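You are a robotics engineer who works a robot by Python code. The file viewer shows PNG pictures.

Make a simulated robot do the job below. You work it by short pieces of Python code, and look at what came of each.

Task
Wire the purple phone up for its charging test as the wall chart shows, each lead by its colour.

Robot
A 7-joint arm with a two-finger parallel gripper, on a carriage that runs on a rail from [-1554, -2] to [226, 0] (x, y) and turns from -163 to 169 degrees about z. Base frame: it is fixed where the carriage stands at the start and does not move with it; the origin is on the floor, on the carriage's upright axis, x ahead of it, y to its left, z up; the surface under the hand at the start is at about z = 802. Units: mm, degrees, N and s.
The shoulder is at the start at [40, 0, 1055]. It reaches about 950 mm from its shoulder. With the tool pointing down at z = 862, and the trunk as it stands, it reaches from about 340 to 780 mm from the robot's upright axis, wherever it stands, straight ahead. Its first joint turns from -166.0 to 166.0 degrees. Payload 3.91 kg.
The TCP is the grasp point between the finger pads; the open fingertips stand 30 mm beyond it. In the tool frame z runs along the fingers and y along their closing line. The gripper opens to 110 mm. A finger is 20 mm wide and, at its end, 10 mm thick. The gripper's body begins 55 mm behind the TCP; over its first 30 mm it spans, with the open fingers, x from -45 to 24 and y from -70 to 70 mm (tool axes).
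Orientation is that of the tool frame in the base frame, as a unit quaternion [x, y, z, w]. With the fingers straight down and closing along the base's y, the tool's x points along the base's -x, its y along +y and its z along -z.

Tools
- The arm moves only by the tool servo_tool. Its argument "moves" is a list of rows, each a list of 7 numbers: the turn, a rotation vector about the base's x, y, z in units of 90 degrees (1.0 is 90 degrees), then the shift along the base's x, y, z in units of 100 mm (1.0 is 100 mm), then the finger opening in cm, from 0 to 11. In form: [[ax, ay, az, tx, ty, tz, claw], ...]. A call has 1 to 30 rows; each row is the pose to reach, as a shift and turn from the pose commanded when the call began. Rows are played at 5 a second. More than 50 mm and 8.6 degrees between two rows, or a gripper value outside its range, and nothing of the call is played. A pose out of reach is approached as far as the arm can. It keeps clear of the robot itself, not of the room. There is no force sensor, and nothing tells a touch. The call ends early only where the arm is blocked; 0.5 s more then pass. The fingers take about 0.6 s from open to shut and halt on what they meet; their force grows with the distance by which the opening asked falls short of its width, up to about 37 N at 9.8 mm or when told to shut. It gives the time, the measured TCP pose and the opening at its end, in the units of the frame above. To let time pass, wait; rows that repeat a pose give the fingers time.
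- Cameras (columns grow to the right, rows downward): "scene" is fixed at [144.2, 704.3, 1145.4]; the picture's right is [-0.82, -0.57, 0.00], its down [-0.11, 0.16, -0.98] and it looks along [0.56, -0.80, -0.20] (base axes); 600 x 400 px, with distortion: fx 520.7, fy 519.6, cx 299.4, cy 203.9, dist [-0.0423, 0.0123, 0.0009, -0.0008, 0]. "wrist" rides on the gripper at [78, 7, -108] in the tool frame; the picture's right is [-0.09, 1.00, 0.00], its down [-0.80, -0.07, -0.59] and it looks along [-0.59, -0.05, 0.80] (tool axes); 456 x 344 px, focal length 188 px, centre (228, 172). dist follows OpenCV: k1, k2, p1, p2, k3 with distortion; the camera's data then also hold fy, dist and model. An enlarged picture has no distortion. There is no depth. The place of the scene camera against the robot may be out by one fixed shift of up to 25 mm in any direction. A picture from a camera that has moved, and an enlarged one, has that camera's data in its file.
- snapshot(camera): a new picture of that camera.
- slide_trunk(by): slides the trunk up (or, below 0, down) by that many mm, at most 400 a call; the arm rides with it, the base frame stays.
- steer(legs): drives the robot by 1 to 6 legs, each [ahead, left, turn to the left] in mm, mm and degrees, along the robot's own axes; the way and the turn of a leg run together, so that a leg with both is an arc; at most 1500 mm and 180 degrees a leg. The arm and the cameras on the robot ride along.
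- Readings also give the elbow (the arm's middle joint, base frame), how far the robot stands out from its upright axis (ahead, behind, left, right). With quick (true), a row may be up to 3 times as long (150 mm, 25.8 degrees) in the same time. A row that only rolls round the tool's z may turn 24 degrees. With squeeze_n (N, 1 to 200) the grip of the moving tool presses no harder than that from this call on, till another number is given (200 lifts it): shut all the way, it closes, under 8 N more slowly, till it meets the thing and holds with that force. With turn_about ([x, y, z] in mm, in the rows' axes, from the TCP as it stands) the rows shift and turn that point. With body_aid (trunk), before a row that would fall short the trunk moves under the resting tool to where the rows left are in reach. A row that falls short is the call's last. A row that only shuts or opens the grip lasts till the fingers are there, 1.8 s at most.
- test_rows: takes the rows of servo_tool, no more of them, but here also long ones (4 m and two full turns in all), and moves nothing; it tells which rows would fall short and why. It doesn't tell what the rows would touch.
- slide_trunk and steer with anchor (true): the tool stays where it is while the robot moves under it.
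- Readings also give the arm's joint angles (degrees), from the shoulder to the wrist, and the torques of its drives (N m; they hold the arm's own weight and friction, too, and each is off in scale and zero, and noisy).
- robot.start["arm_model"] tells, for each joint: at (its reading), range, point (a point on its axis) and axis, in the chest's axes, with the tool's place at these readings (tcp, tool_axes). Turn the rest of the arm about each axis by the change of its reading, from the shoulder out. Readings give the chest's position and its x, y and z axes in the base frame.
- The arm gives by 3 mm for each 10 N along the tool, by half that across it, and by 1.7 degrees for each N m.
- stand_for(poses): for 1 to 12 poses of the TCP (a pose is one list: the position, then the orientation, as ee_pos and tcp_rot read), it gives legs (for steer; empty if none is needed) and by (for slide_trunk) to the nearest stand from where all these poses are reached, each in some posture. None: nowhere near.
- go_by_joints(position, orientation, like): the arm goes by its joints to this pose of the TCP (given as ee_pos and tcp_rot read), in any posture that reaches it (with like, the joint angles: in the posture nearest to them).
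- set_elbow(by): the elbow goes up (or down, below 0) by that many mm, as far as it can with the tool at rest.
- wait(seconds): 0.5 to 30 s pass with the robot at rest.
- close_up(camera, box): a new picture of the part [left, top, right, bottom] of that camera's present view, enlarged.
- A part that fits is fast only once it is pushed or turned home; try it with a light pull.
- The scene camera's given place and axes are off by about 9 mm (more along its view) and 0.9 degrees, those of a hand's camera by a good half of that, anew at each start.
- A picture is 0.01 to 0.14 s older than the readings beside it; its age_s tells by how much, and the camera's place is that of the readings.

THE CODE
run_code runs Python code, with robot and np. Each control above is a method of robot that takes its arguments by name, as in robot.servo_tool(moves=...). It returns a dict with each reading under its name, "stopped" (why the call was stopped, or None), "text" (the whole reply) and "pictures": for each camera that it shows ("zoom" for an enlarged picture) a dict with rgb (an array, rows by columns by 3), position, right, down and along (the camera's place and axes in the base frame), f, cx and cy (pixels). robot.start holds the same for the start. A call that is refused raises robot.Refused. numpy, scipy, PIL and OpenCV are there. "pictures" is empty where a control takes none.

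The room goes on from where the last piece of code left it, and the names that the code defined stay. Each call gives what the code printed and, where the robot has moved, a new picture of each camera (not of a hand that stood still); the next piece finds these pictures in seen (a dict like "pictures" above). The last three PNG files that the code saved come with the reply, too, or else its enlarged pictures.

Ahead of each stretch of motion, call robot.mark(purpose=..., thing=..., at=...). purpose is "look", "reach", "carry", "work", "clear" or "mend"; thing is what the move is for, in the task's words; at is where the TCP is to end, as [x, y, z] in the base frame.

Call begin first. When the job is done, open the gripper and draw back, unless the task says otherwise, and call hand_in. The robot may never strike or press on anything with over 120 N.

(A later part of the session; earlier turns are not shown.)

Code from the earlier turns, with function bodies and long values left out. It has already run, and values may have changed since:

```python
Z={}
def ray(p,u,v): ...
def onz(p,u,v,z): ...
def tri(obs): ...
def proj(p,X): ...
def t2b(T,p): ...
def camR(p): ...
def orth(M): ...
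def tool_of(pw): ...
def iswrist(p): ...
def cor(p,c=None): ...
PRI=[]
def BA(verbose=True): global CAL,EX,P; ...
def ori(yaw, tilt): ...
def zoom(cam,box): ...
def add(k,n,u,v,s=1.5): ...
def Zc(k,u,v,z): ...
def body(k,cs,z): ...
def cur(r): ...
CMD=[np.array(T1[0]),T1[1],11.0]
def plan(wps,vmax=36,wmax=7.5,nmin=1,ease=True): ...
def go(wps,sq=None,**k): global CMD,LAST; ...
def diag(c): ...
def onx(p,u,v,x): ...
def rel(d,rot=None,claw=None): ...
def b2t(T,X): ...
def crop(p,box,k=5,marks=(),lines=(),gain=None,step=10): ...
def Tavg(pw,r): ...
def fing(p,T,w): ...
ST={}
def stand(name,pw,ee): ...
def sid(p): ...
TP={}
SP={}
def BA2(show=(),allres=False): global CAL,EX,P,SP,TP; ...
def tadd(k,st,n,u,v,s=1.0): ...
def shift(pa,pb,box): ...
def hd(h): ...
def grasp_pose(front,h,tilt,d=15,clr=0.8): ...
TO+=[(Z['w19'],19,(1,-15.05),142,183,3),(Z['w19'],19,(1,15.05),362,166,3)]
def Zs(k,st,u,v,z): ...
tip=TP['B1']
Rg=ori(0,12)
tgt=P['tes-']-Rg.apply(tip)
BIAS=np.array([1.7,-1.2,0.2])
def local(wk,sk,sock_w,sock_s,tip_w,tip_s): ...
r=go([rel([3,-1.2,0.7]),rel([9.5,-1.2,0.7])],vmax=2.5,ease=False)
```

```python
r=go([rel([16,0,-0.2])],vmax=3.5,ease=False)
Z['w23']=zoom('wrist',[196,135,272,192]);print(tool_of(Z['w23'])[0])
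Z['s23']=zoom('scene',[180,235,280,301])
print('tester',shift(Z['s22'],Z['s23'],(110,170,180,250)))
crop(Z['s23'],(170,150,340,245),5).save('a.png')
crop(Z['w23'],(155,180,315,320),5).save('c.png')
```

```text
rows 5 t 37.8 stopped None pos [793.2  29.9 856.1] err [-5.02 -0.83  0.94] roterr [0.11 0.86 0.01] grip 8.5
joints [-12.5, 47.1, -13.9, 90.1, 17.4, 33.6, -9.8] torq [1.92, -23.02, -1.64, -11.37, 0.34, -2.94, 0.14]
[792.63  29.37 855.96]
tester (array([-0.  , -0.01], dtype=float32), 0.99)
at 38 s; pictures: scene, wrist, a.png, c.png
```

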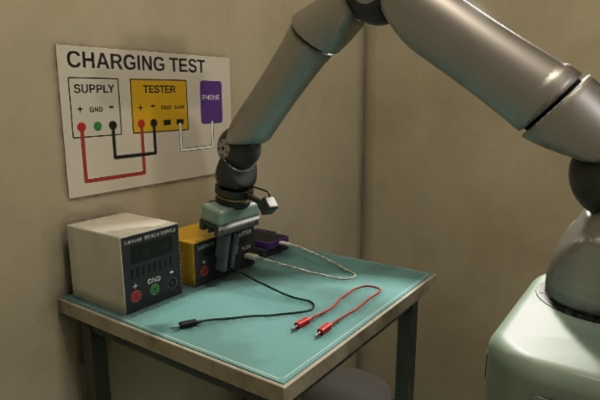

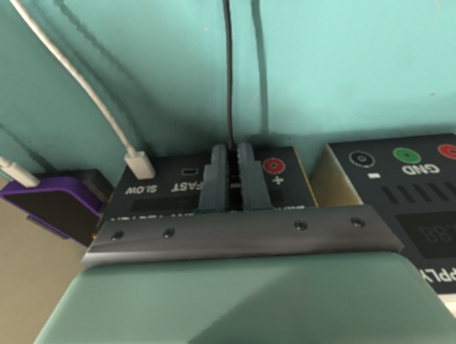

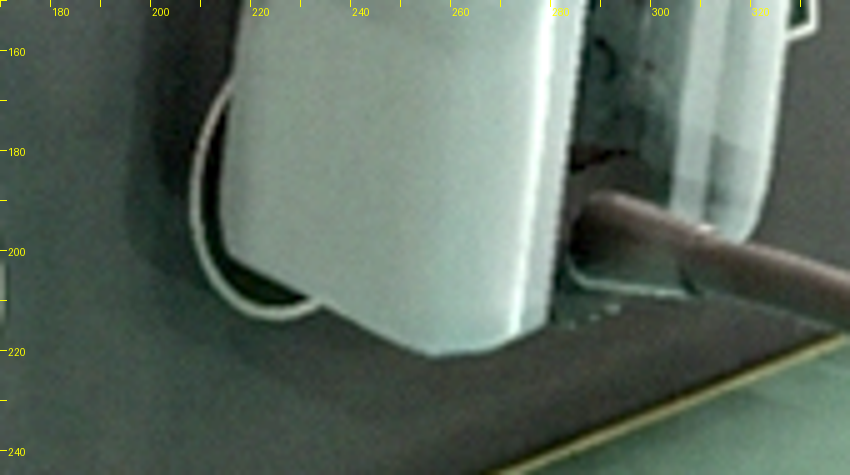

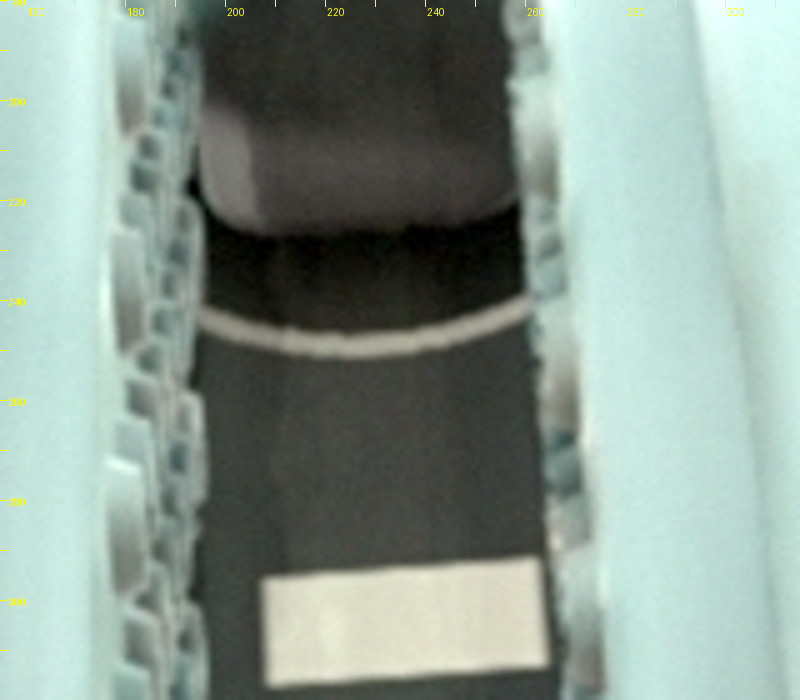

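```python
r=go([rel([3.6,0,0])],vmax=2,ease=False)
Z['w24']=zoom('wrist',[196,135,272,192]);print(tool_of(Z['w24'])[0])
Z['s24']=zoom('scene',[180,235,280,301])
print('tester',shift(Z['s22'],Z['s24'],(110,170,180,250)),'plug',shift(Z['s23'],Z['s24'],(270,180,315,220)),'sign',shift(Z['w23'],Z['w24'],(203,285,262,322)))
crop(Z['w24'],(155,180,315,320),5).save('c.png')
```

```text
rows 2 t 38.4 stopped None pos [793.5  29.9 856.4] err [-8.32 -0.83  1.24] roterr [0.22 1.22 0.14] grip 8.5
joints [-12.4, 47.4, -14.0, 89.5, 17.4, 34.5, -9.8] torq [3.84, -24.96, -3.33, -14.53, 0.3, -4.79, 0.12]
[793.95  31.08 856.  ]
tester (array([ 0., -0.], dtype=float32), 0.99) plug (array([ 0.05, -0.8 ], dtype=float32), 0.99) sign (array([ 0.14, -0.79], dtype=float32), 1.0)
at 38 s; pictures: scene, wrist, c.png
```

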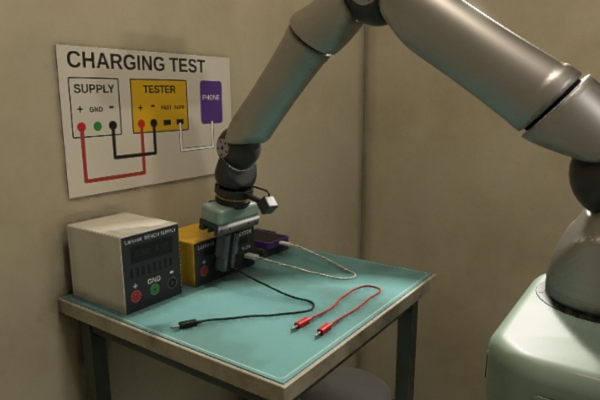

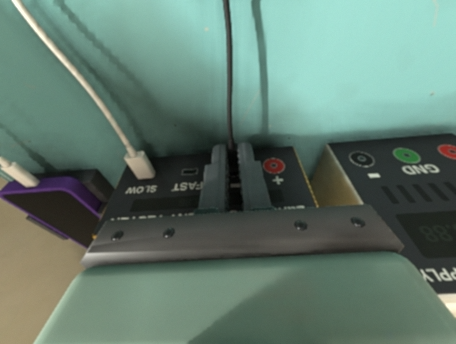

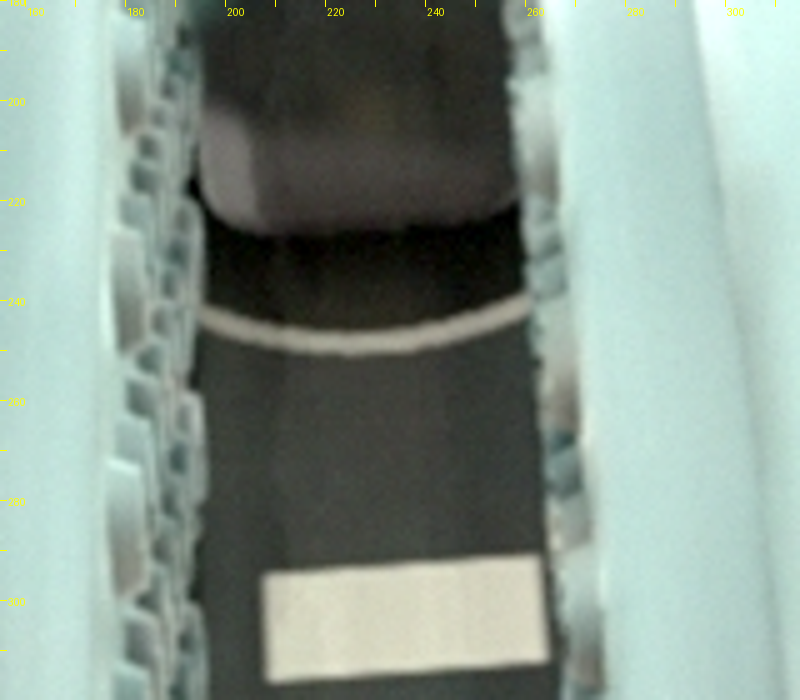

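```python
r=go([rel([-11.8,0,0.3])],vmax=4,ease=False)
Z['w25']=zoom('wrist',[196,135,272,192])
Z['s25']=zoom('scene',[180,235,280,301])
print('plug',shift(Z['s24'],Z['s25'],(270,180,315,220)),'sign',shift(Z['w24'],Z['w25'],(203,285,262,322)))
Z['sB2']=zoom('scene',[150,290,250,356])
crop(Z['sB2'],(110,160,330,260),4).save('a.png')
crop(Z['w25'],(155,180,315,320),5).save('c.png')
```

```text
rows 3 t 39.3 stopped None pos [792.7  29.8 855.6] err [ 2.68 -0.93  0.14] roterr [ 0.23 -0.17  0.02] grip 8.5
joints [-12.3, 46.4, -13.5, 91.5, 17.6, 31.8, -10.2] torq [2.04, -22.44, -2.33, -3.47, -0.25, 0.98, 0.22]
plug (array([0.34, 2.44], dtype=float32), 0.98) sign (array([0.4 , 2.69], dtype=float32), 0.99)
at 39 s; pictures: scene, wrist, a.png, c.png
```

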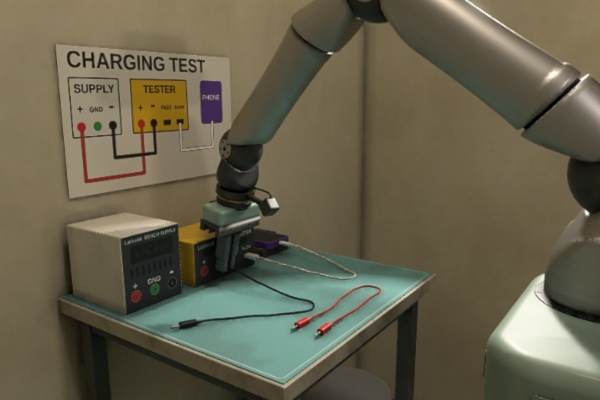

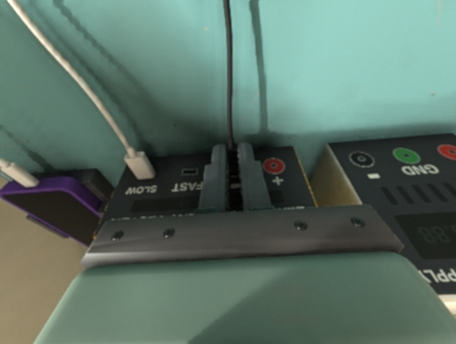

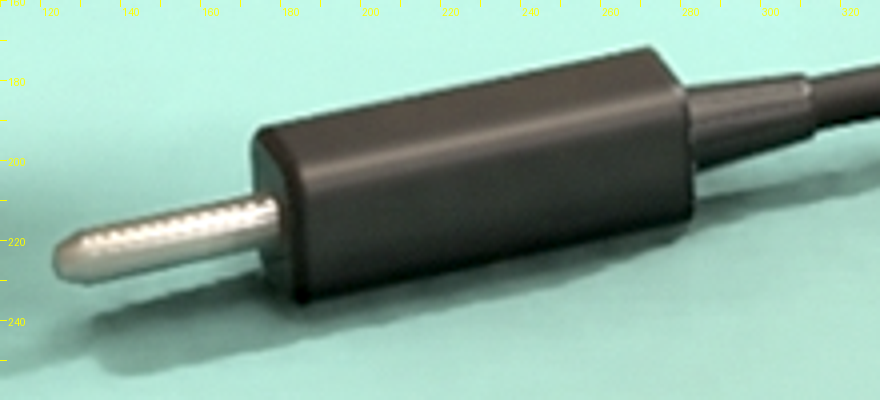

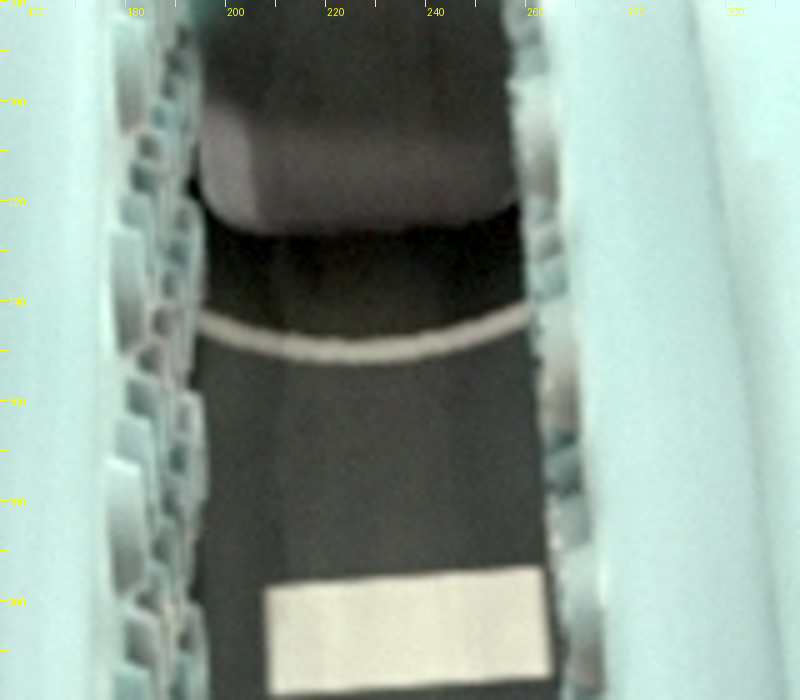

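```python
a=Zc('sB2',130.5,223.5,806.6);b=Zc('sB2',313,186.5,806.6);h=np.degrees(np.arctan2(*(a-b)[1::-1]));print(a,b,h,np.linalg.norm(a-b))
a0=Zc('s20',75.5,261,806.6);print(a0,t2b(SP[20],TP['B1']))
gp,gR=grasp_pose(a-hd(h)*12.3,h,25,d=14);print(gp)
robot.mark(purpose='clear',thing='black lead, first plug',at=[783,30,885])
r=go([rel([1.3,0,0],claw=2.3)])
robot.mark(purpose='reach',thing='black lead, second plug',at=[float(a) for a in gp])
BIAS=np.array([2.2,-1.1,0.2])
r=go([([781,31,884],ori(0,12),2.4),([725,110,895],ori(32,19),2.8),(gp+[-2,-10,45]-BIAS,ori(h-3,25),2.8),(gp+[0,0,22]-BIAS,gR,2.8)],vmax=34)
Z['w26']=zoom('wrist',[190,115,266,172]);stand(26,Z['w26'],r['ee_pos']);print(ST[26]['T'][0])
Z['s26']=zoom('scene',[150,280,250,346])
```

```text
[716.54 233.44 806.6 ] [694.83 191.71 806.6 ] 62.51656379666441 47.03911299424742
[752.32 220.5  806.6 ] [752.21 220.69 806.76]
[698.61 198.98 833.52]
rows 1 t 40.0 stopped None pos [792.3  29.5 856.4] err [ 0.98 -1.23  0.94] roterr [-0.13  0.29  0.1 ] grip 22.8
joints [-12.6, 46.6, -13.9, 91.2, 17.4, 32.3, -9.9] torq [1.32, -22.05, -1.58, -6.09, -0.04, 0.05, 0.2]
rows 11 t 42.7 stopped None pos [698.5 198.2 855.7] err [ 2.09 -1.88  0.38] roterr [ 0.05  0.31 -0.02] grip 27.7
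joints [4.9, 42.0, 24.5, 108.4, 10.9, 16.6, -60.8] torq [2.19, -19.62, 3.76, -4.44, 0.22, -0.15, 0.14]
[696.2  199.91 857.35]
at 43 s; pictures: scene, wrist, 142_zoom.png, 143_zoom.png
```

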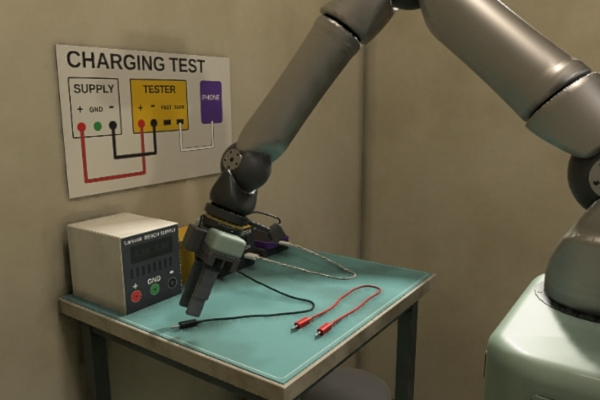

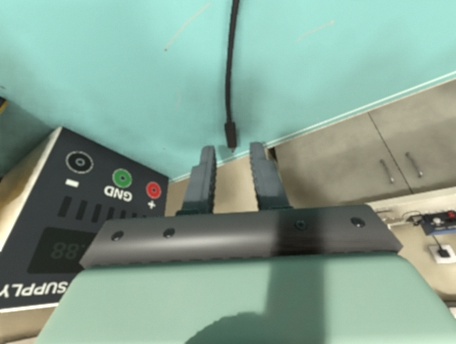

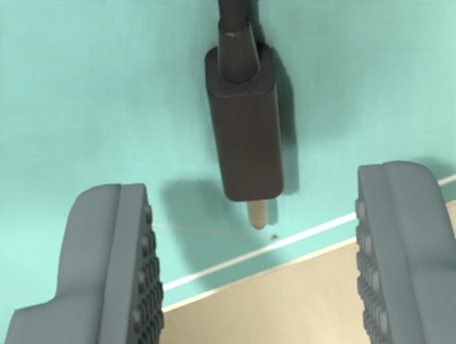

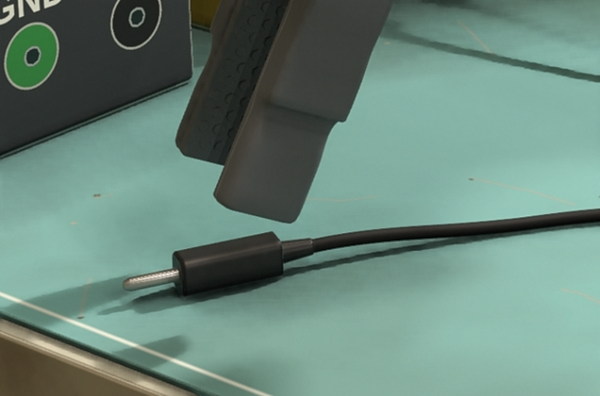

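```python
Z['w26b']=zoom('wrist',[55,125,175,215])
add('w26','b2s',258,220.5,1.5);add('s26','b2s',130.5,283.5,1);add('w26','sp5',275,236,1.5);add('s26','sp5',80,317.5,1);add('w1blk','sp5',359,162.5,1.5)
add('s26','sup-',136.5,17,1)
PRI.append(lambda P:[(P['sp5'][2]-P['sp2'][2])/0.3,(P['sp4'][2]-P['sp2'][2])/0.3,(P['b2s'][2]-P['sp5'][2]-5)/0.3])
TO+=[(Z['w26'],26,(1,-14.35),145,183,3),(Z['w26'],26,(1,14.35),359,166,3)]
BA2(show=['b2s','sp5','sup-'])
a=P['b2s'];b=Zs('w26',26,235,28,806.6);h=np.degrees(np.arctan2(*(a-b)[1::-1]));print(a,b,h)
Q=np.array([Zs('w26',26,u,v,811.3) for u,v in [(207,96),(225,200),(284,194),(276,90)]]);f=(Q[1]+Q[2])/2;b=(Q[0]+Q[3])/2;print(f,np.degrees(np.arctan2(*(f-b)[1::-1])))
gp,gR=grasp_pose(a-hd(h)*12.3,h,25,d=14);print(gp,gp-SP[26][0],np.degrees((gR*SP[26][1].inv()).as_rotvec()))
```

```text
cal [-4.07 -3.79 -1.77 -0.02  0.02  0.15 -2.63  2.74 -2.74 -0.33 -0.53  0.15] ex [ 9.44 29.68] cost 44.0
b2s [715.74 233.97 807.51] [0.45 0.5  0.64] [0.8, 0.5]
sp5 [719.61 246.81 802.36] [0.44 0.5  0.64] [0.4, 0.4, 1.1]
sup- [814.31 144.02 829.25] [0.67 0.46 0.69] [0.3, 0.3, 0.7, 0.6, 0.4]
fing [1.1, 1.6, 1.6, 1.5, 0.2, 0.3, 0.7, 0.8, 0.7, 0.7, 0.6, 0.7, 0.4, 0.7, 0.6, 0.6, 0.8, 0.3, 0.7, 0.4, 0.1, 0.6, 0.7]
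last stand [697.35 198.67 855.99] [-0.   -0.39 -0.54 -0.04  0.01 -0.01] [ 13.84 -22.33  61.29]
[715.74 233.97 807.51] [695.58 194.12 806.6 ] 63.16635360722281
[710.43 223.49 811.3 ] 63.19483002572734
[698.2  199.3  833.52] [  0.86   0.63 -22.47] [-0.13 -0.23  0.78]
at 43 s; pictures: 145_zoom.png
```

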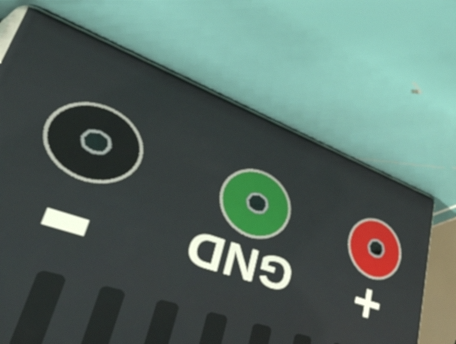

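```python
add('w26b','sup-',96,141.5,1.2);add('w26b','supG',257,203,1.2);add('w26b','sup+',375.5,247.5,1.2);add('w26b','sp4',415.5,90.5,1.5)
r=go([rel([0.6,0.8,-11],rot=[0,-0.2,0.7],claw=2.4),rel([0.6,0.8,-21.8],rot=[0,-0.2,0.7],claw=2.2)],vmax=9)
r=go([rel([0,0,0],claw=0)])
Z['w27']=zoom('wrist',[196,125,272,182]);stand(27,Z['w27'],r['ee_pos']);print(ST[27]['T'][0])
Z['s27']=zoom('scene',[150,280,250,346])
crop(Z['s27'],(110,215,330,315),4).save('a.png')
crop(Z['w27'],(155,185,315,325),5).save('c.png')
```

```text
rows 3 t 43.9 stopped None pos [698.3 199.5 833.3] err [ 1.29 -1.38 -0.22] roterr [-0.01  0.06  0.19] grip 21.8
joints [5.0, 45.0, 24.7, 108.0, 10.0, 14.1, -62.1] torq [1.27, -20.3, 3.39, -4.35, 0.07, -0.07, 0.2]
rows 1 t 44.4 stopped None pos [698.3 199.5 833.4] err [ 1.29 -1.38 -0.12] roterr [-0.01  0.06  0.19] grip 8.5
joints [5.0, 45.0, 24.7, 108.0, 10.0, 14.1, -62.1] torq [1.52, -19.29, 3.78, -4.71, 0.11, 0.06, 0.15]
[697.56 200.53 833.25]
at 44 s; pictures: scene, wrist, a.png, c.png
```

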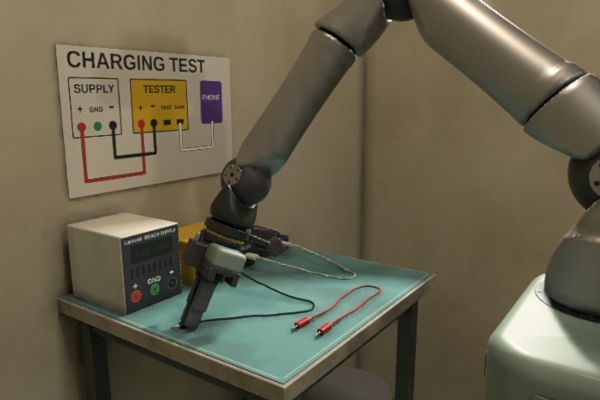

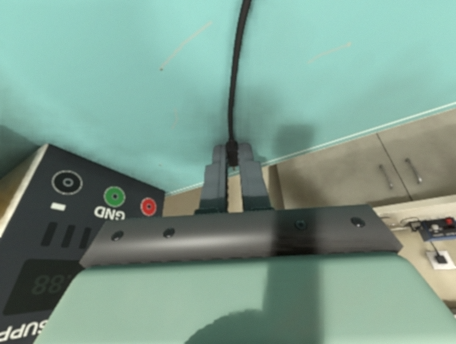

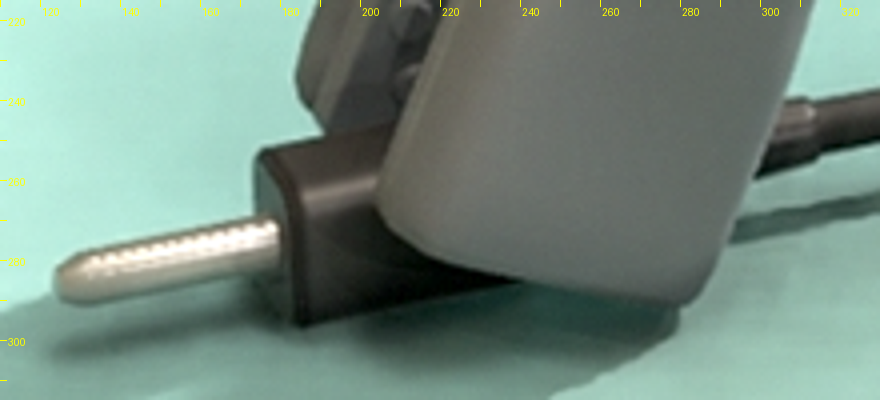

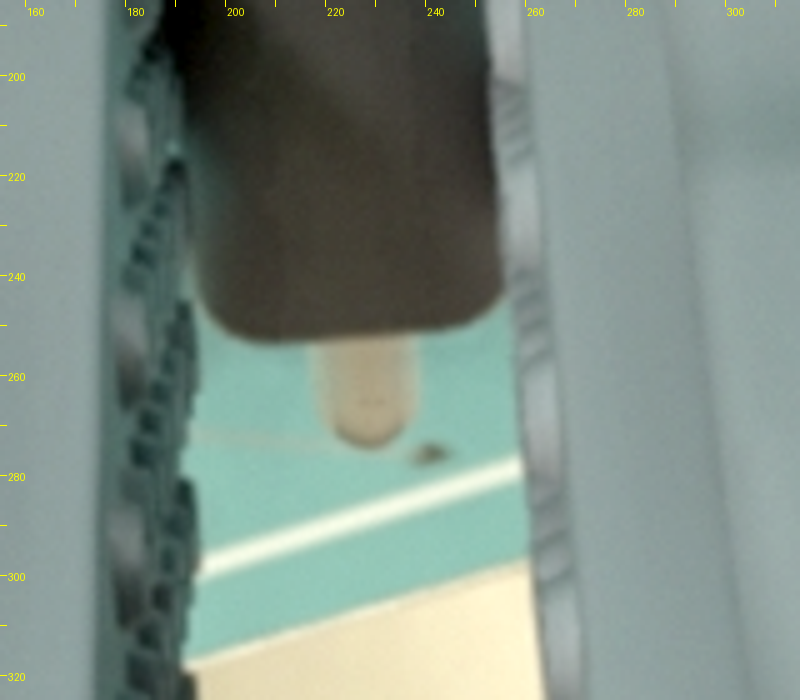

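```python
tadd('w27',27,'B2',228.6,264.5);tadd('s27',27,'B2',130.8,284)
add('w27','sp5',241,275.5,1.2);add('s27','sp5',80,317.5,1)
BA2(show=['B2','sup-','sup+'])
tip=TP['B2'];Rg=ori(0,25)
tgt=P['sup-']-Rg.apply(tip);print(tgt)
BIAS=np.array([1.9,-1.0,-0.4])
robot.mark(purpose='carry',thing='black lead, second plug',at=[float(a) for a in tgt])
r=go([([699,198,856],ori(59,25),0),([728,165,866],ori(27,25),0),([755,tgt[1]+2,tgt[2]+3],ori(1,25),0),(tgt+[-7.5,0,0]-BIAS,Rg,0)],vmax=22)
Z['w28']=zoom('wrist',[196,125,272,182]);stand(28,Z['w28'],r['ee_pos']);print(ST[28]['T'][0])
Z['s28']=zoom('scene',[140,250,240,316])
crop(Z['s28'],(155,150,325,245),5).save('a.png')
crop(Z['w28'],(155,200,315,340),5).save('c.png')
```

```text
cal [-4.07 -3.85 -1.73 -0.03  0.01  0.14 -2.38  2.98 -3.06 -0.32 -0.55  0.14] ex [ 9.44 29.76] cost 45.2
sup+ [814.86 219.25 828.91] [0.73 0.54 0.63] [0.4, 0.1, 0.6, 0.3]
sup- [814.56 143.89 828.93] [0.6  0.37 0.61] [0.3, 0.2, 0.6, 0.8, 0.4, 0.2]
tool B2 [-23.1   -0.17  40.25] [0.46 0.19 0.7 ] [0.2, 0.3]
fing [1.1, 1.6, 1.6, 1.5, 0.2, 0.4, 0.7, 0.8, 0.7, 0.8, 0.6, 0.7, 0.5, 0.6, 0.6, 0.6, 0.8, 0.2, 0.6, 0.4, 0.1, 0.6, 0.7]
last stand [698.   200.21 833.73] [ 0.07  0.2   0.41  0.03 -0.01  0.  ] [ 13.74 -22.68  62.28]
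[776.61 144.06 855.65]
rows 11 t 47.2 stopped None pos [766.7 144.3 857.6] err [-0.51 -0.76  1.55] roterr [ 0.25  0.04 -0.06] grip 8.5
joints [-31.9, 43.8, -21.1, 102.5, 29.8, 13.3, -8.3] torq [1.85, -21.35, -2.28, -5.04, 0.0, -0.39, 0.13]
[767.44 145.14 856.91]
at 47 s; pictures: scene, wrist, a.png, c.png
```

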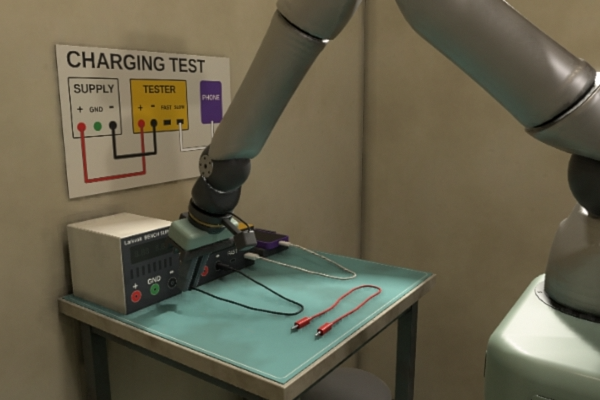

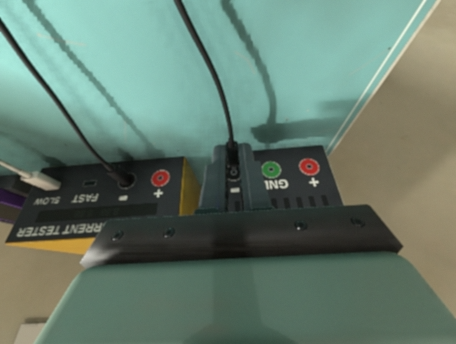

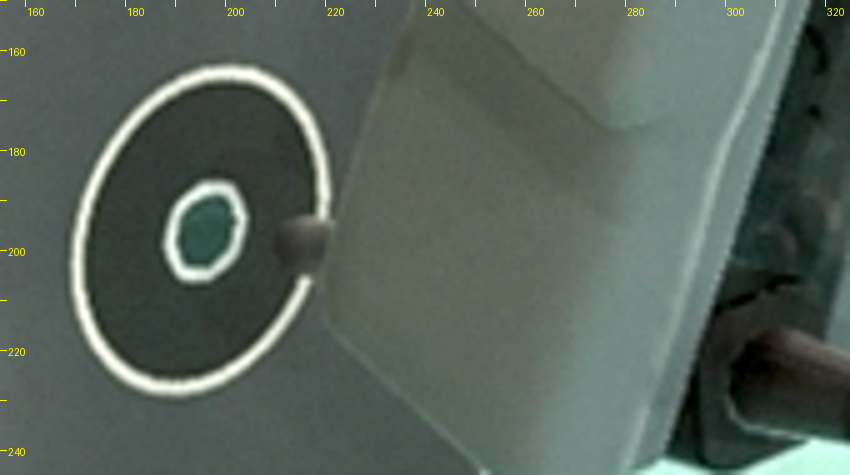

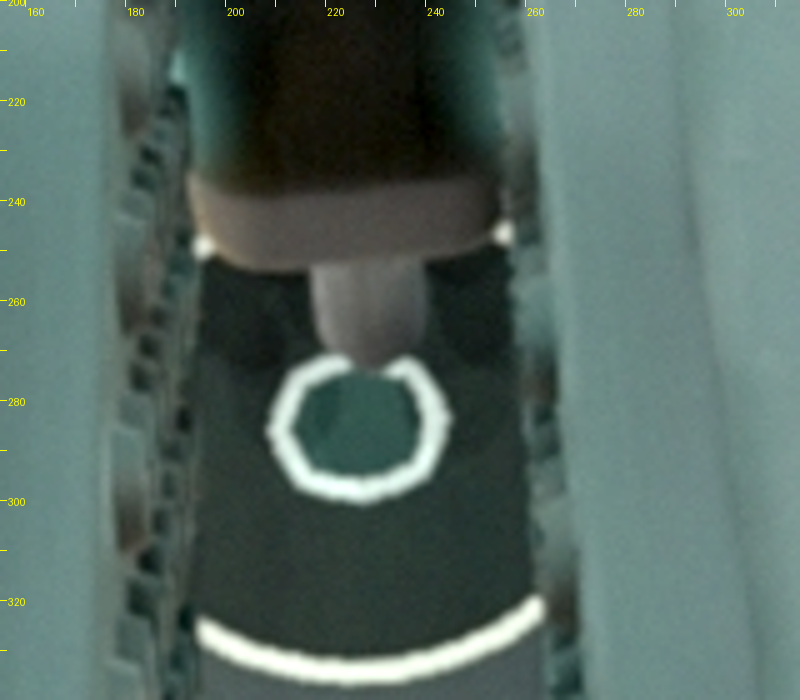

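```python
add('w28','sup-',226.8,284.7,0.7);add('s28','sup-',196,196.2,0.5)
tadd('w28',28,'B2',228.9,264.6,0.7);tadd('s28',28,'B2',215.8,198.7,0.7)
BA2(show=['B2','sup-'])
print('port-tip',P['sup-']-t2b(SP[28],TP['B2']))
local('w28','s28',(226.8,284.7),(196,196.2),(228.9,264.6),(215.8,198.7))
print('bump',t2b(SP[28],(-45,0,-55)),t2b(SP[28],(-45,0,-85)))
Z['s28b']=zoom('scene',[120,190,270,290])
```

```text
cal [-4.07 -3.85 -1.72 -0.03  0.02  0.14 -2.39  2.98 -3.1  -0.32 -0.55  0.14] ex [ 9.44 29.76] cost 45.4
sup- [814.48 143.91 828.99] [0.55 0.29 0.55] [0.4, 0.2, 0.6, 0.7, 0.4, 0.2, 0.1, 0.2]
tool B2 [-23.13  -0.13  40.3 ] [0.41 0.14 0.62] [0.2, 0.3, 0.2, 0.0]
fing [1.1, 1.6, 1.6, 1.5, 0.2, 0.4, 0.7, 0.8, 0.7, 0.7, 0.6, 0.7, 0.5, 0.6, 0.6, 0.6, 0.8, 0.2, 0.6, 0.4, 0.1, 0.6, 0.7]
last stand [767.07 144.68 857.19] [-0.   -0.04 -0.06 -0.    0.   -0.  ] [  0.22 -25.03  -0.07]
port-tip [ 9.4  -0.74 -1.47]
local [ 9.36 -0.75 -1.46] [0.0, 0.0] [0.0, 0.0]
bump [784.58 144.39 926.07] [771.89 144.28 953.25]
at 47 s; pictures: 155_zoom.png
```

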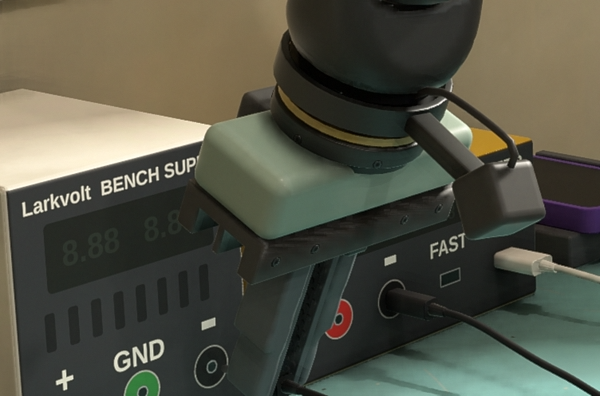

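```python
robot.mark(purpose='work',thing='black lead into supply −',at=[788.3,143.9,855.7])
r=go([rel([5,-0.8,-1.5]),rel([11.5,-0.8,-1.5])],vmax=3,ease=False)
Z['w29']=zoom('wrist',[196,125,272,182]);print(tool_of(Z['w29'])[0])
Z['s29']=zoom('scene',[140,250,240,316])
crop(Z['s29'],(155,150,325,245),5).save('a.png')
crop(Z['w29'],(155,200,315,340),5).save('c.png')
```

```text
rows 4 t 48.3 stopped None pos [776.5 142.1 854.9] err [-2.21 -2.16  0.35] roterr [0.09 0.4  0.14] grip 8.5
joints [-31.1, 45.1, -21.1, 100.2, 29.5, 14.7, -8.3] torq [3.15, -21.75, -3.35, -7.07, 0.0, -1.49, 0.14]
[776.89 142.91 855.19]
at 48 s; pictures: scene, wrist, a.png, c.png
```

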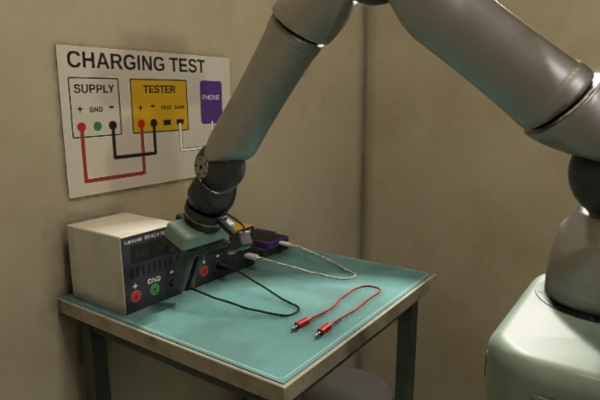

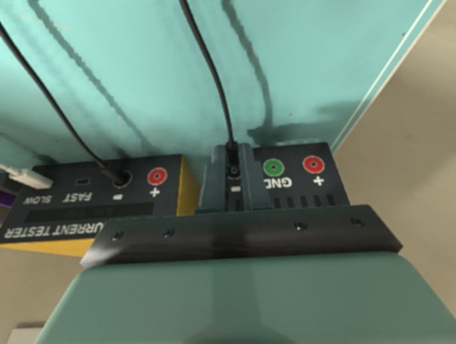

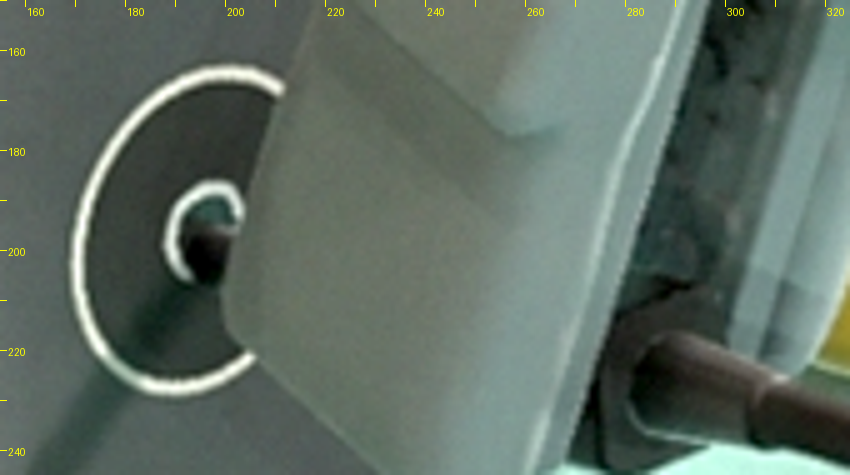

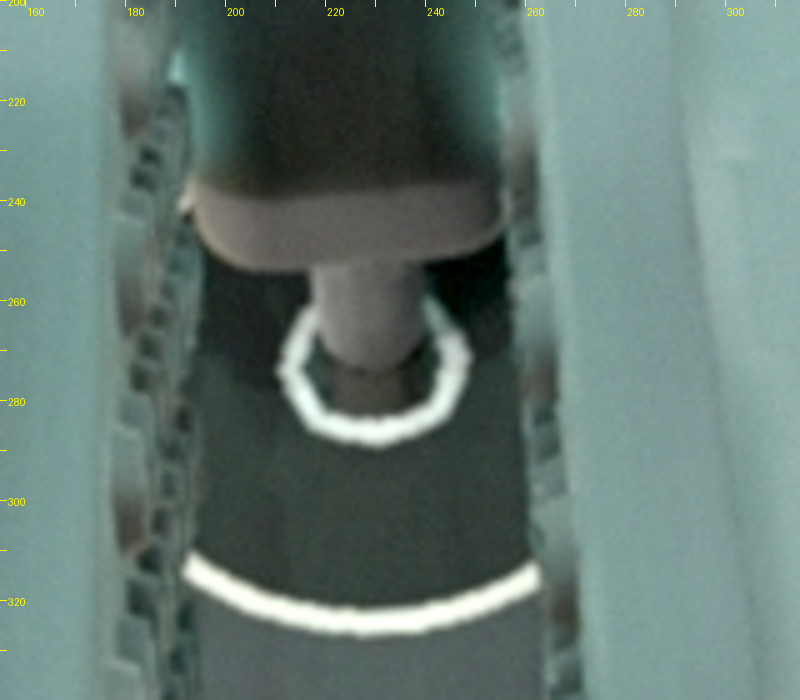

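```python
d=local('w29','s29',(229.8,273),(196,196.2),(228.9,264.6),(197.8,201))
r=go([rel([-0.3,0.2,1.6]),rel([1.5,0.2,1.6])],vmax=1.5,ease=False)
Z['w30']=zoom('wrist',[196,125,272,182]);print(tool_of(Z['w30'])[0])
Z['s30']=zoom('scene',[140,250,240,316])
crop(Z['s30'],(155,150,325,245),5).save('a.png')
crop(Z['w30'],(155,200,315,340),5).save('c.png')
```

```text
local [0.56 0.06 1.32] [0.4, 0.4] [0.4, 0.4]
rows 3 t 49.2 stopped None pos [779.6 143.6 856.1] err [-0.61 -0.86 -0.05] roterr [0.11 0.4  0.02] grip 8.5
joints [-32.3, 45.6, -22.8, 99.6, 32.9, 15.5, -10.9] torq [1.68, -22.74, -3.57, -7.01, 0.07, -1.19, 0.19]
[780.55 143.47 855.81]
at 49 s; pictures: scene, wrist, a.png, c.png
```

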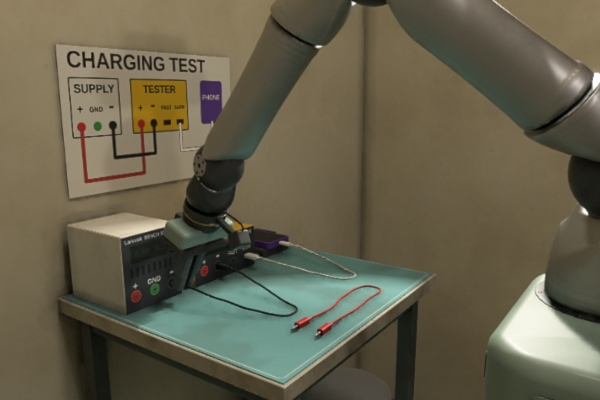

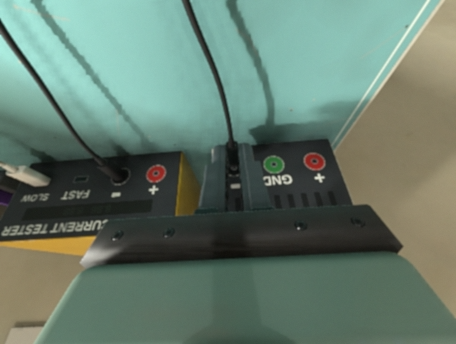

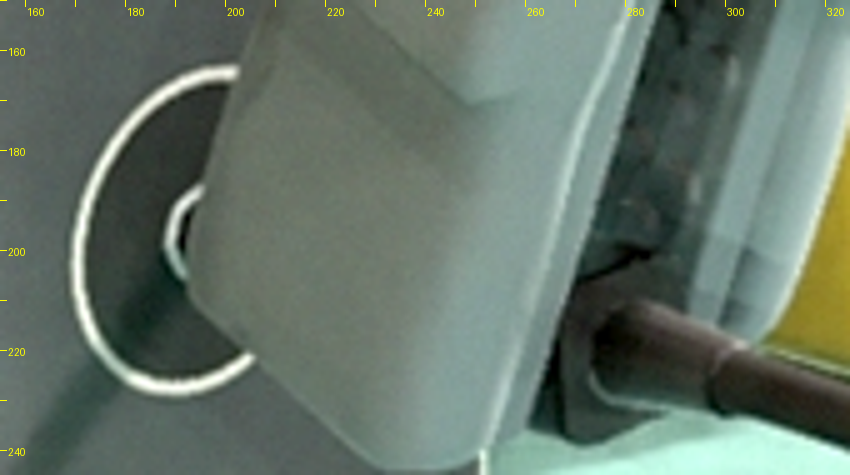

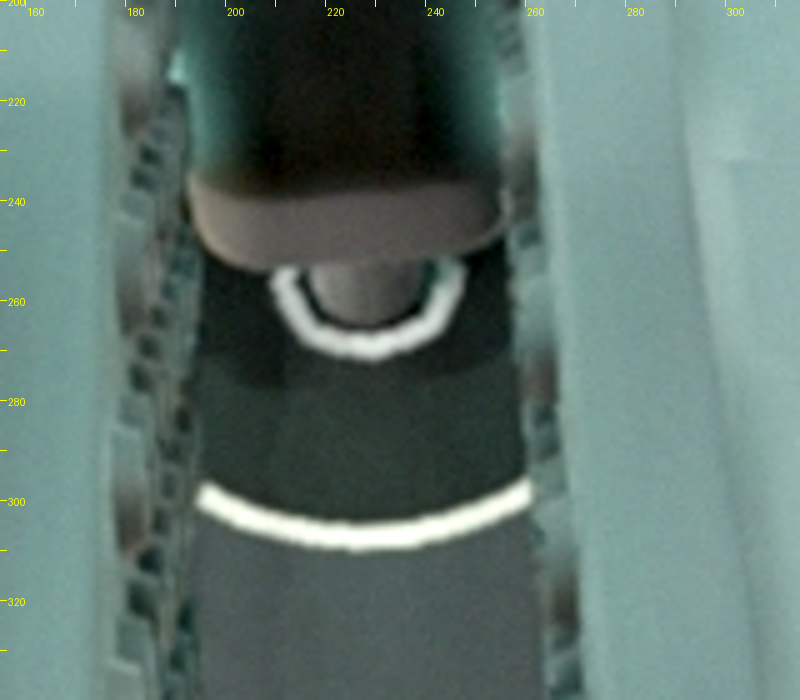

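```python
r=go([rel([14.5,0,0])],vmax=3.5,ease=False)
Z['w31']=zoom('wrist',[196,125,272,182]);print(tool_of(Z['w31'])[0])
Z['s31']=zoom('scene',[140,250,240,316])
print('supply',shift(Z['s30'],Z['s31'],(50,200,130,280)))
crop(Z['s31'],(145,150,315,245),5).save('a.png')
crop(Z['w31'],(155,200,315,340),5).save('c.png')
```

```text
rows 5 t 50.4 stopped None pos [789.1 144.  856.6] err [-5.61 -0.46  0.45] roterr [0.11 0.76 0.02] grip 8.5
joints [-32.2, 47.0, -23.5, 97.1, 32.4, 17.5, -10.1] torq [1.9, -23.28, -3.99, -11.52, 0.26, -3.04, 0.14]
[789.78 144.44 856.53]
supply (array([-0.01, -0.1 ], dtype=float32), 0.96)
at 50 s; pictures: scene, wrist, a.png, c.png
```

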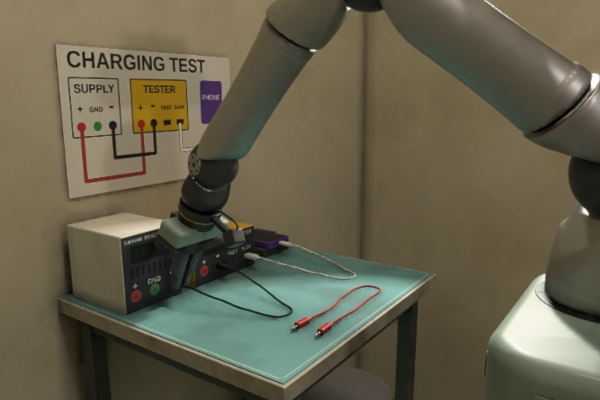

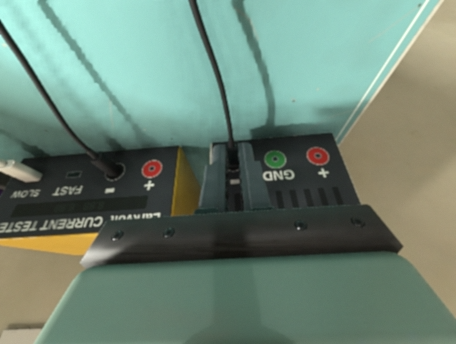

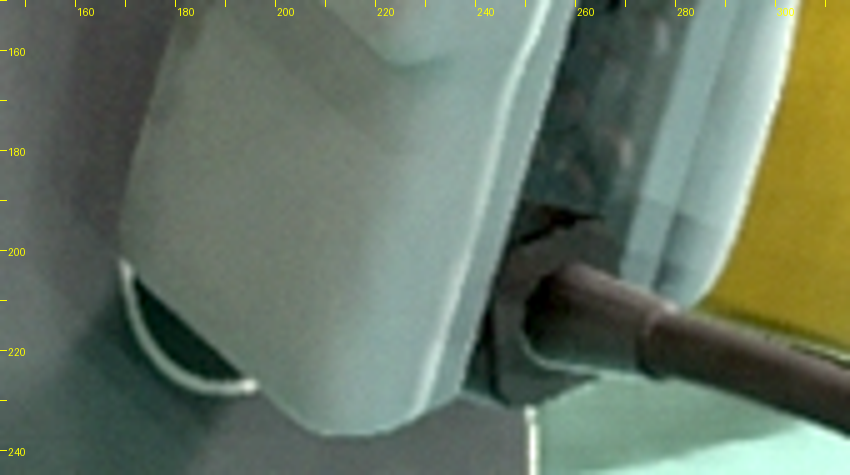

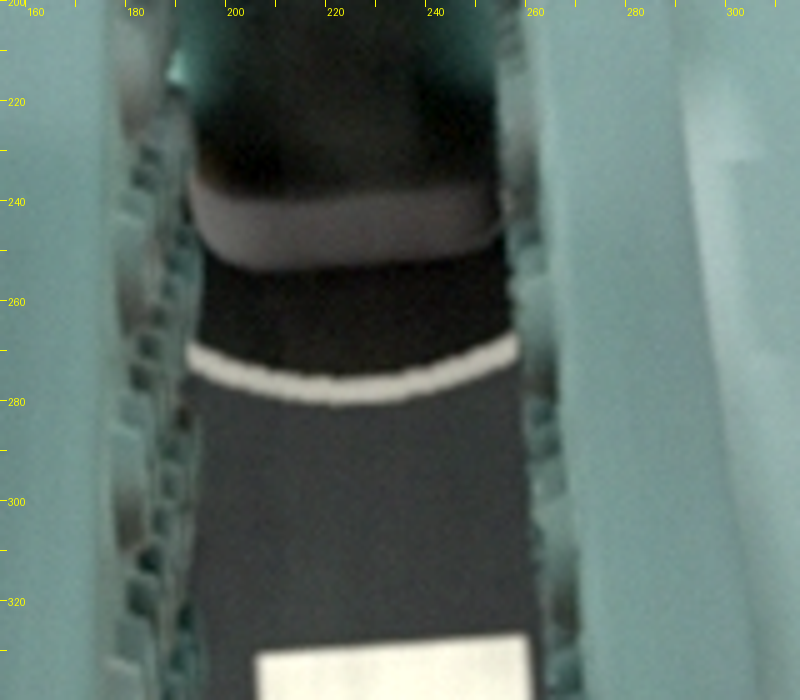

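```python
def press_pull(extra,back):
    global CMD,LAST
    rows=[[0,0,0,extra/200,0,0,0],[0,0,0,extra/100,0,0,0],[0,0,0,extra/100,0,0,0],[0,0,0,(extra-(extra+back)/3)/100,0,0,0],[0,0,0,(extra-2*(extra+back)/3)/100,0,0,0],[0,0,0,-back/100,0,0,0]]
    LAST=robot.servo_tool(moves=rows);CMD=[CMD[0]+[-back,0,0],CMD[1],0]
    print(LAST['time'],LAST['stopped'],LAST['ee_pos'],np.array(LAST['ee_pos'])-CMD[0],LAST['joint torques']);return LAST
r=press_pull(2.6,7.2)
Z['w32']=zoom('wrist',[196,125,272,182])
Z['s32']=zoom('scene',[140,250,240,316])
print('plug',shift(Z['s31'],Z['s32'],(235,190,280,235)),'ring',shift(Z['w31'],Z['w32'],(198,264,255,290)))
Z['sR']=zoom('scene',[260,285,360,351])
crop(Z['w32'],(155,200,315,340),5).save('c.png')
crop(Z['sR'],(150,160,480,330),3).save('a.png')
```

```text
51.8 None [788.9, 143.9, 856.3] [ 1.39 -0.56  0.15] [2.37, -24.01, -3.26, -6.53, 0.12, -0.71, 0.13]
plug (array([0.19, 0.31], dtype=float32), 0.99) ring (array([0.13, 0.08], dtype=float32), 1.0)
at 52 s; pictures: scene, wrist, c.png, a.png
```

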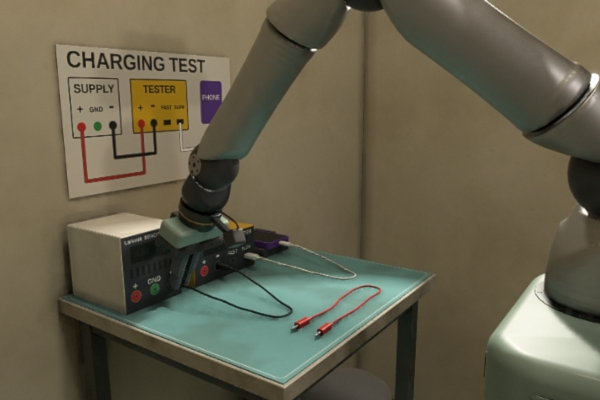

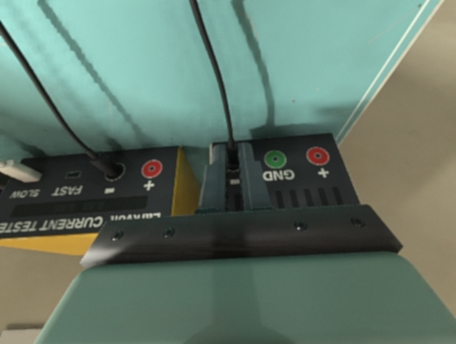

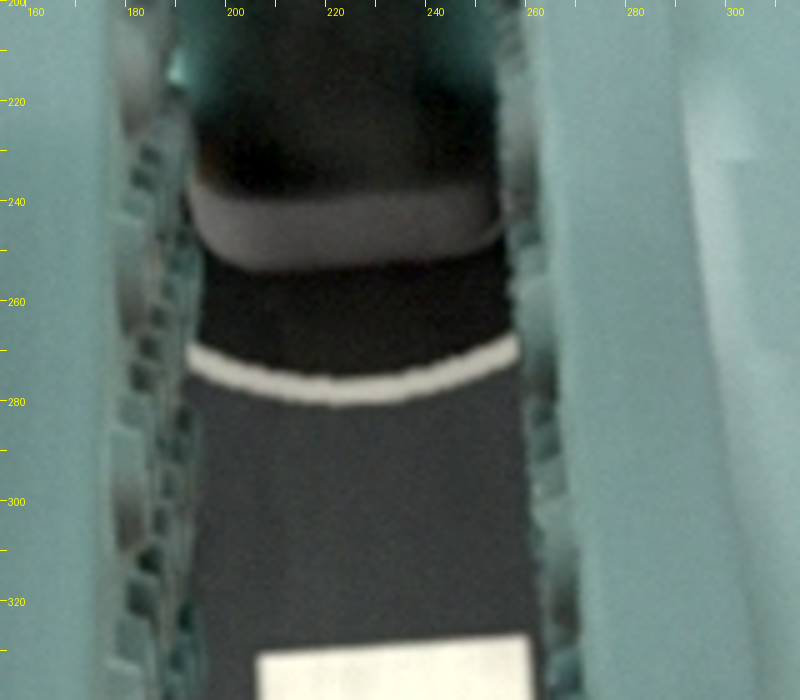

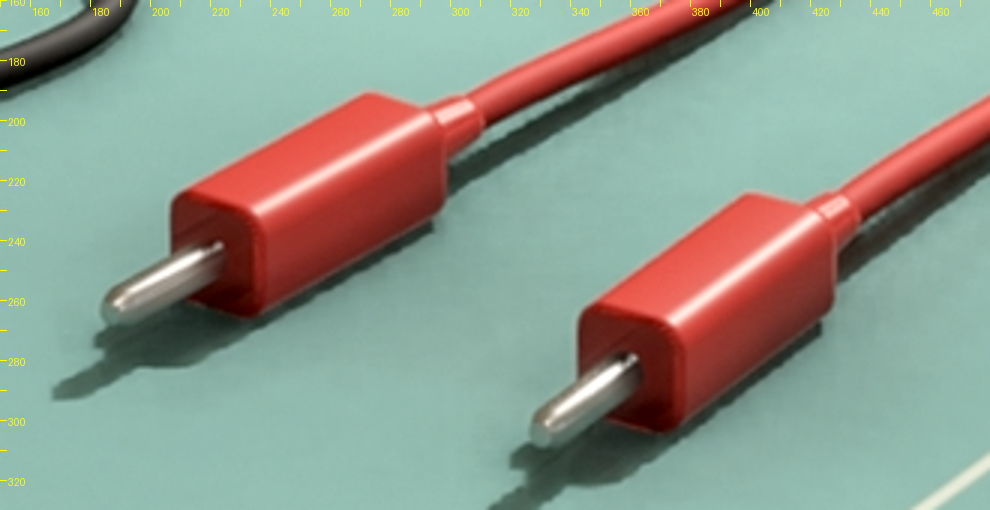

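```python
r=go([rel([-2.5,0,0])],vmax=2,ease=False)
Z['w33']=zoom('wrist',[196,125,272,182])
Z['s33']=zoom('scene',[140,250,240,316])
print('plug',shift(Z['s31'],Z['s33'],(235,190,280,235)),'ring',shift(Z['w31'],Z['w33'],(198,264,255,290)))
for tipuv,backuv in [((190.5,260.5),(305,198)),((333,301.5),(430,231))]:
    a=Zc('sR',*tipuv,807);b=Zc('sR',*backuv,807);print(a,b,np.degrees(np.arctan2(*(a-b)[1::-1])),np.linalg.norm(a-b))
crop(Z['w33'],(155,200,315,340),5).save('c.png')
```

```text
rows 2 t 52.5 stopped None pos [788.7 143.8 856.1] err [ 3.69 -0.66 -0.05] roterr [ 0.2  -0.07  0.16] grip 8.5
joints [-31.8, 46.3, -22.7, 98.2, 32.6, 15.8, -10.7] torq [0.62, -22.68, -2.51, -4.07, -0.01, 0.35, 0.19]
plug (array([0.26, 1.55], dtype=float32), 0.97) ring (array([0.22, 0.87], dtype=float32), 1.0)
[567.2  134.25 807.  ] [564.64  87.44 807.  ] 86.87769523450706 46.87982123750475
[525.77 132.83 807.  ] [527.5   85.91 807.  ] 92.11179896627436 46.95602213682088
at 53 s; pictures: scene, wrist, c.png
```

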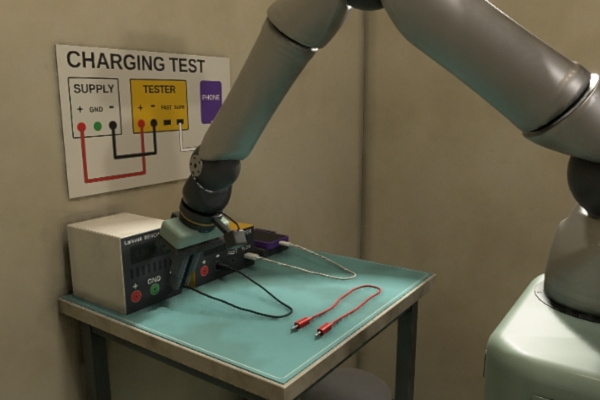

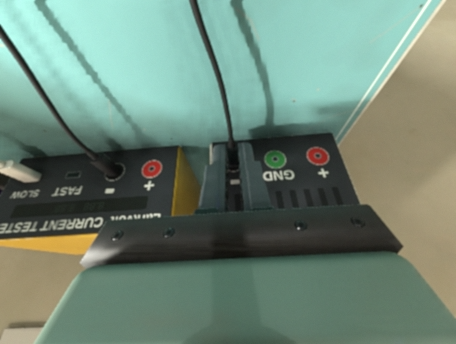

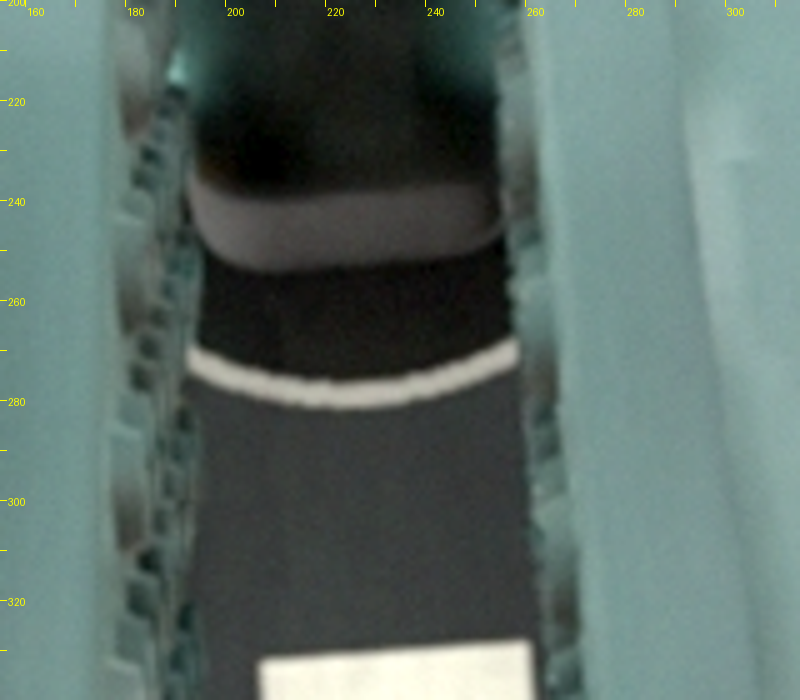

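```python
TAB=802.0
h=87.0;gp,gR=grasp_pose(np.array([567.2,134.25,807])-hd(h)*12.3,h,12,d=15);print(gp)
rows,_=plan([([772,144,884],ori(0,25),2.4),([665,115,900],ori(45,18),2.6),(gp+[4,-3,45],ori(h-4,12),2.6),(gp+[0,0,22],gR,2.6)],vmax=34)
print(robot.test_rows(moves=rows)['text'])
robot.mark(purpose='clear',thing='black lead, second plug',at=[772,144,884])
r=go([rel([2,0,0],claw=2.3)])
robot.mark(purpose='reach',thing='red lead, first plug',at=[float(a) for a in gp])
BIAS=np.array([1.8,-1.0,0.2])
r=go([([772,144,884],ori(0,25),2.4),([665,115,900],ori(45,18),2.6),(gp+[4,-3,45]-BIAS,ori(h-4,12),2.6),(gp+[0,0,22]-BIAS,gR,2.6)],vmax=34)
Z['w34']=zoom('wrist',[190,115,266,172]);stand(34,Z['w34'],r['ee_pos']);print(ST[34]['T'][0])
Z['s34']=zoom('scene',[260,285,360,351])
```

```text
[565.47 101.24 834.08]
every row is in reach
rows 1 t 53.3 stopped None pos [788.4 141.8 857.3] err [ 1.39 -2.66  1.15] roterr [ 0.34 -0.18  0.07] grip 22.9
joints [-31.8, 46.2, -22.8, 98.3, 32.6, 15.8, -10.6] torq [1.62, -21.1, -2.7, -5.63, 0.03, -0.22, 0.16]
rows 14 t 56.6 stopped None pos [564.7 102.2 855. ] err [ 1.03 -0.04 -0.88] roterr [0.1  0.04 0.23] grip 26.2
joints [4.6, 28.9, 15.2, 128.9, 12.7, 21.2, -90.3] torq [1.62, -15.33, 1.94, -3.21, 0.18, 0.12, 0.18]
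[564.02 102.5  853.88]
at 57 s; pictures: scene, wrist, 180_zoom.png, 181_zoom.png
```

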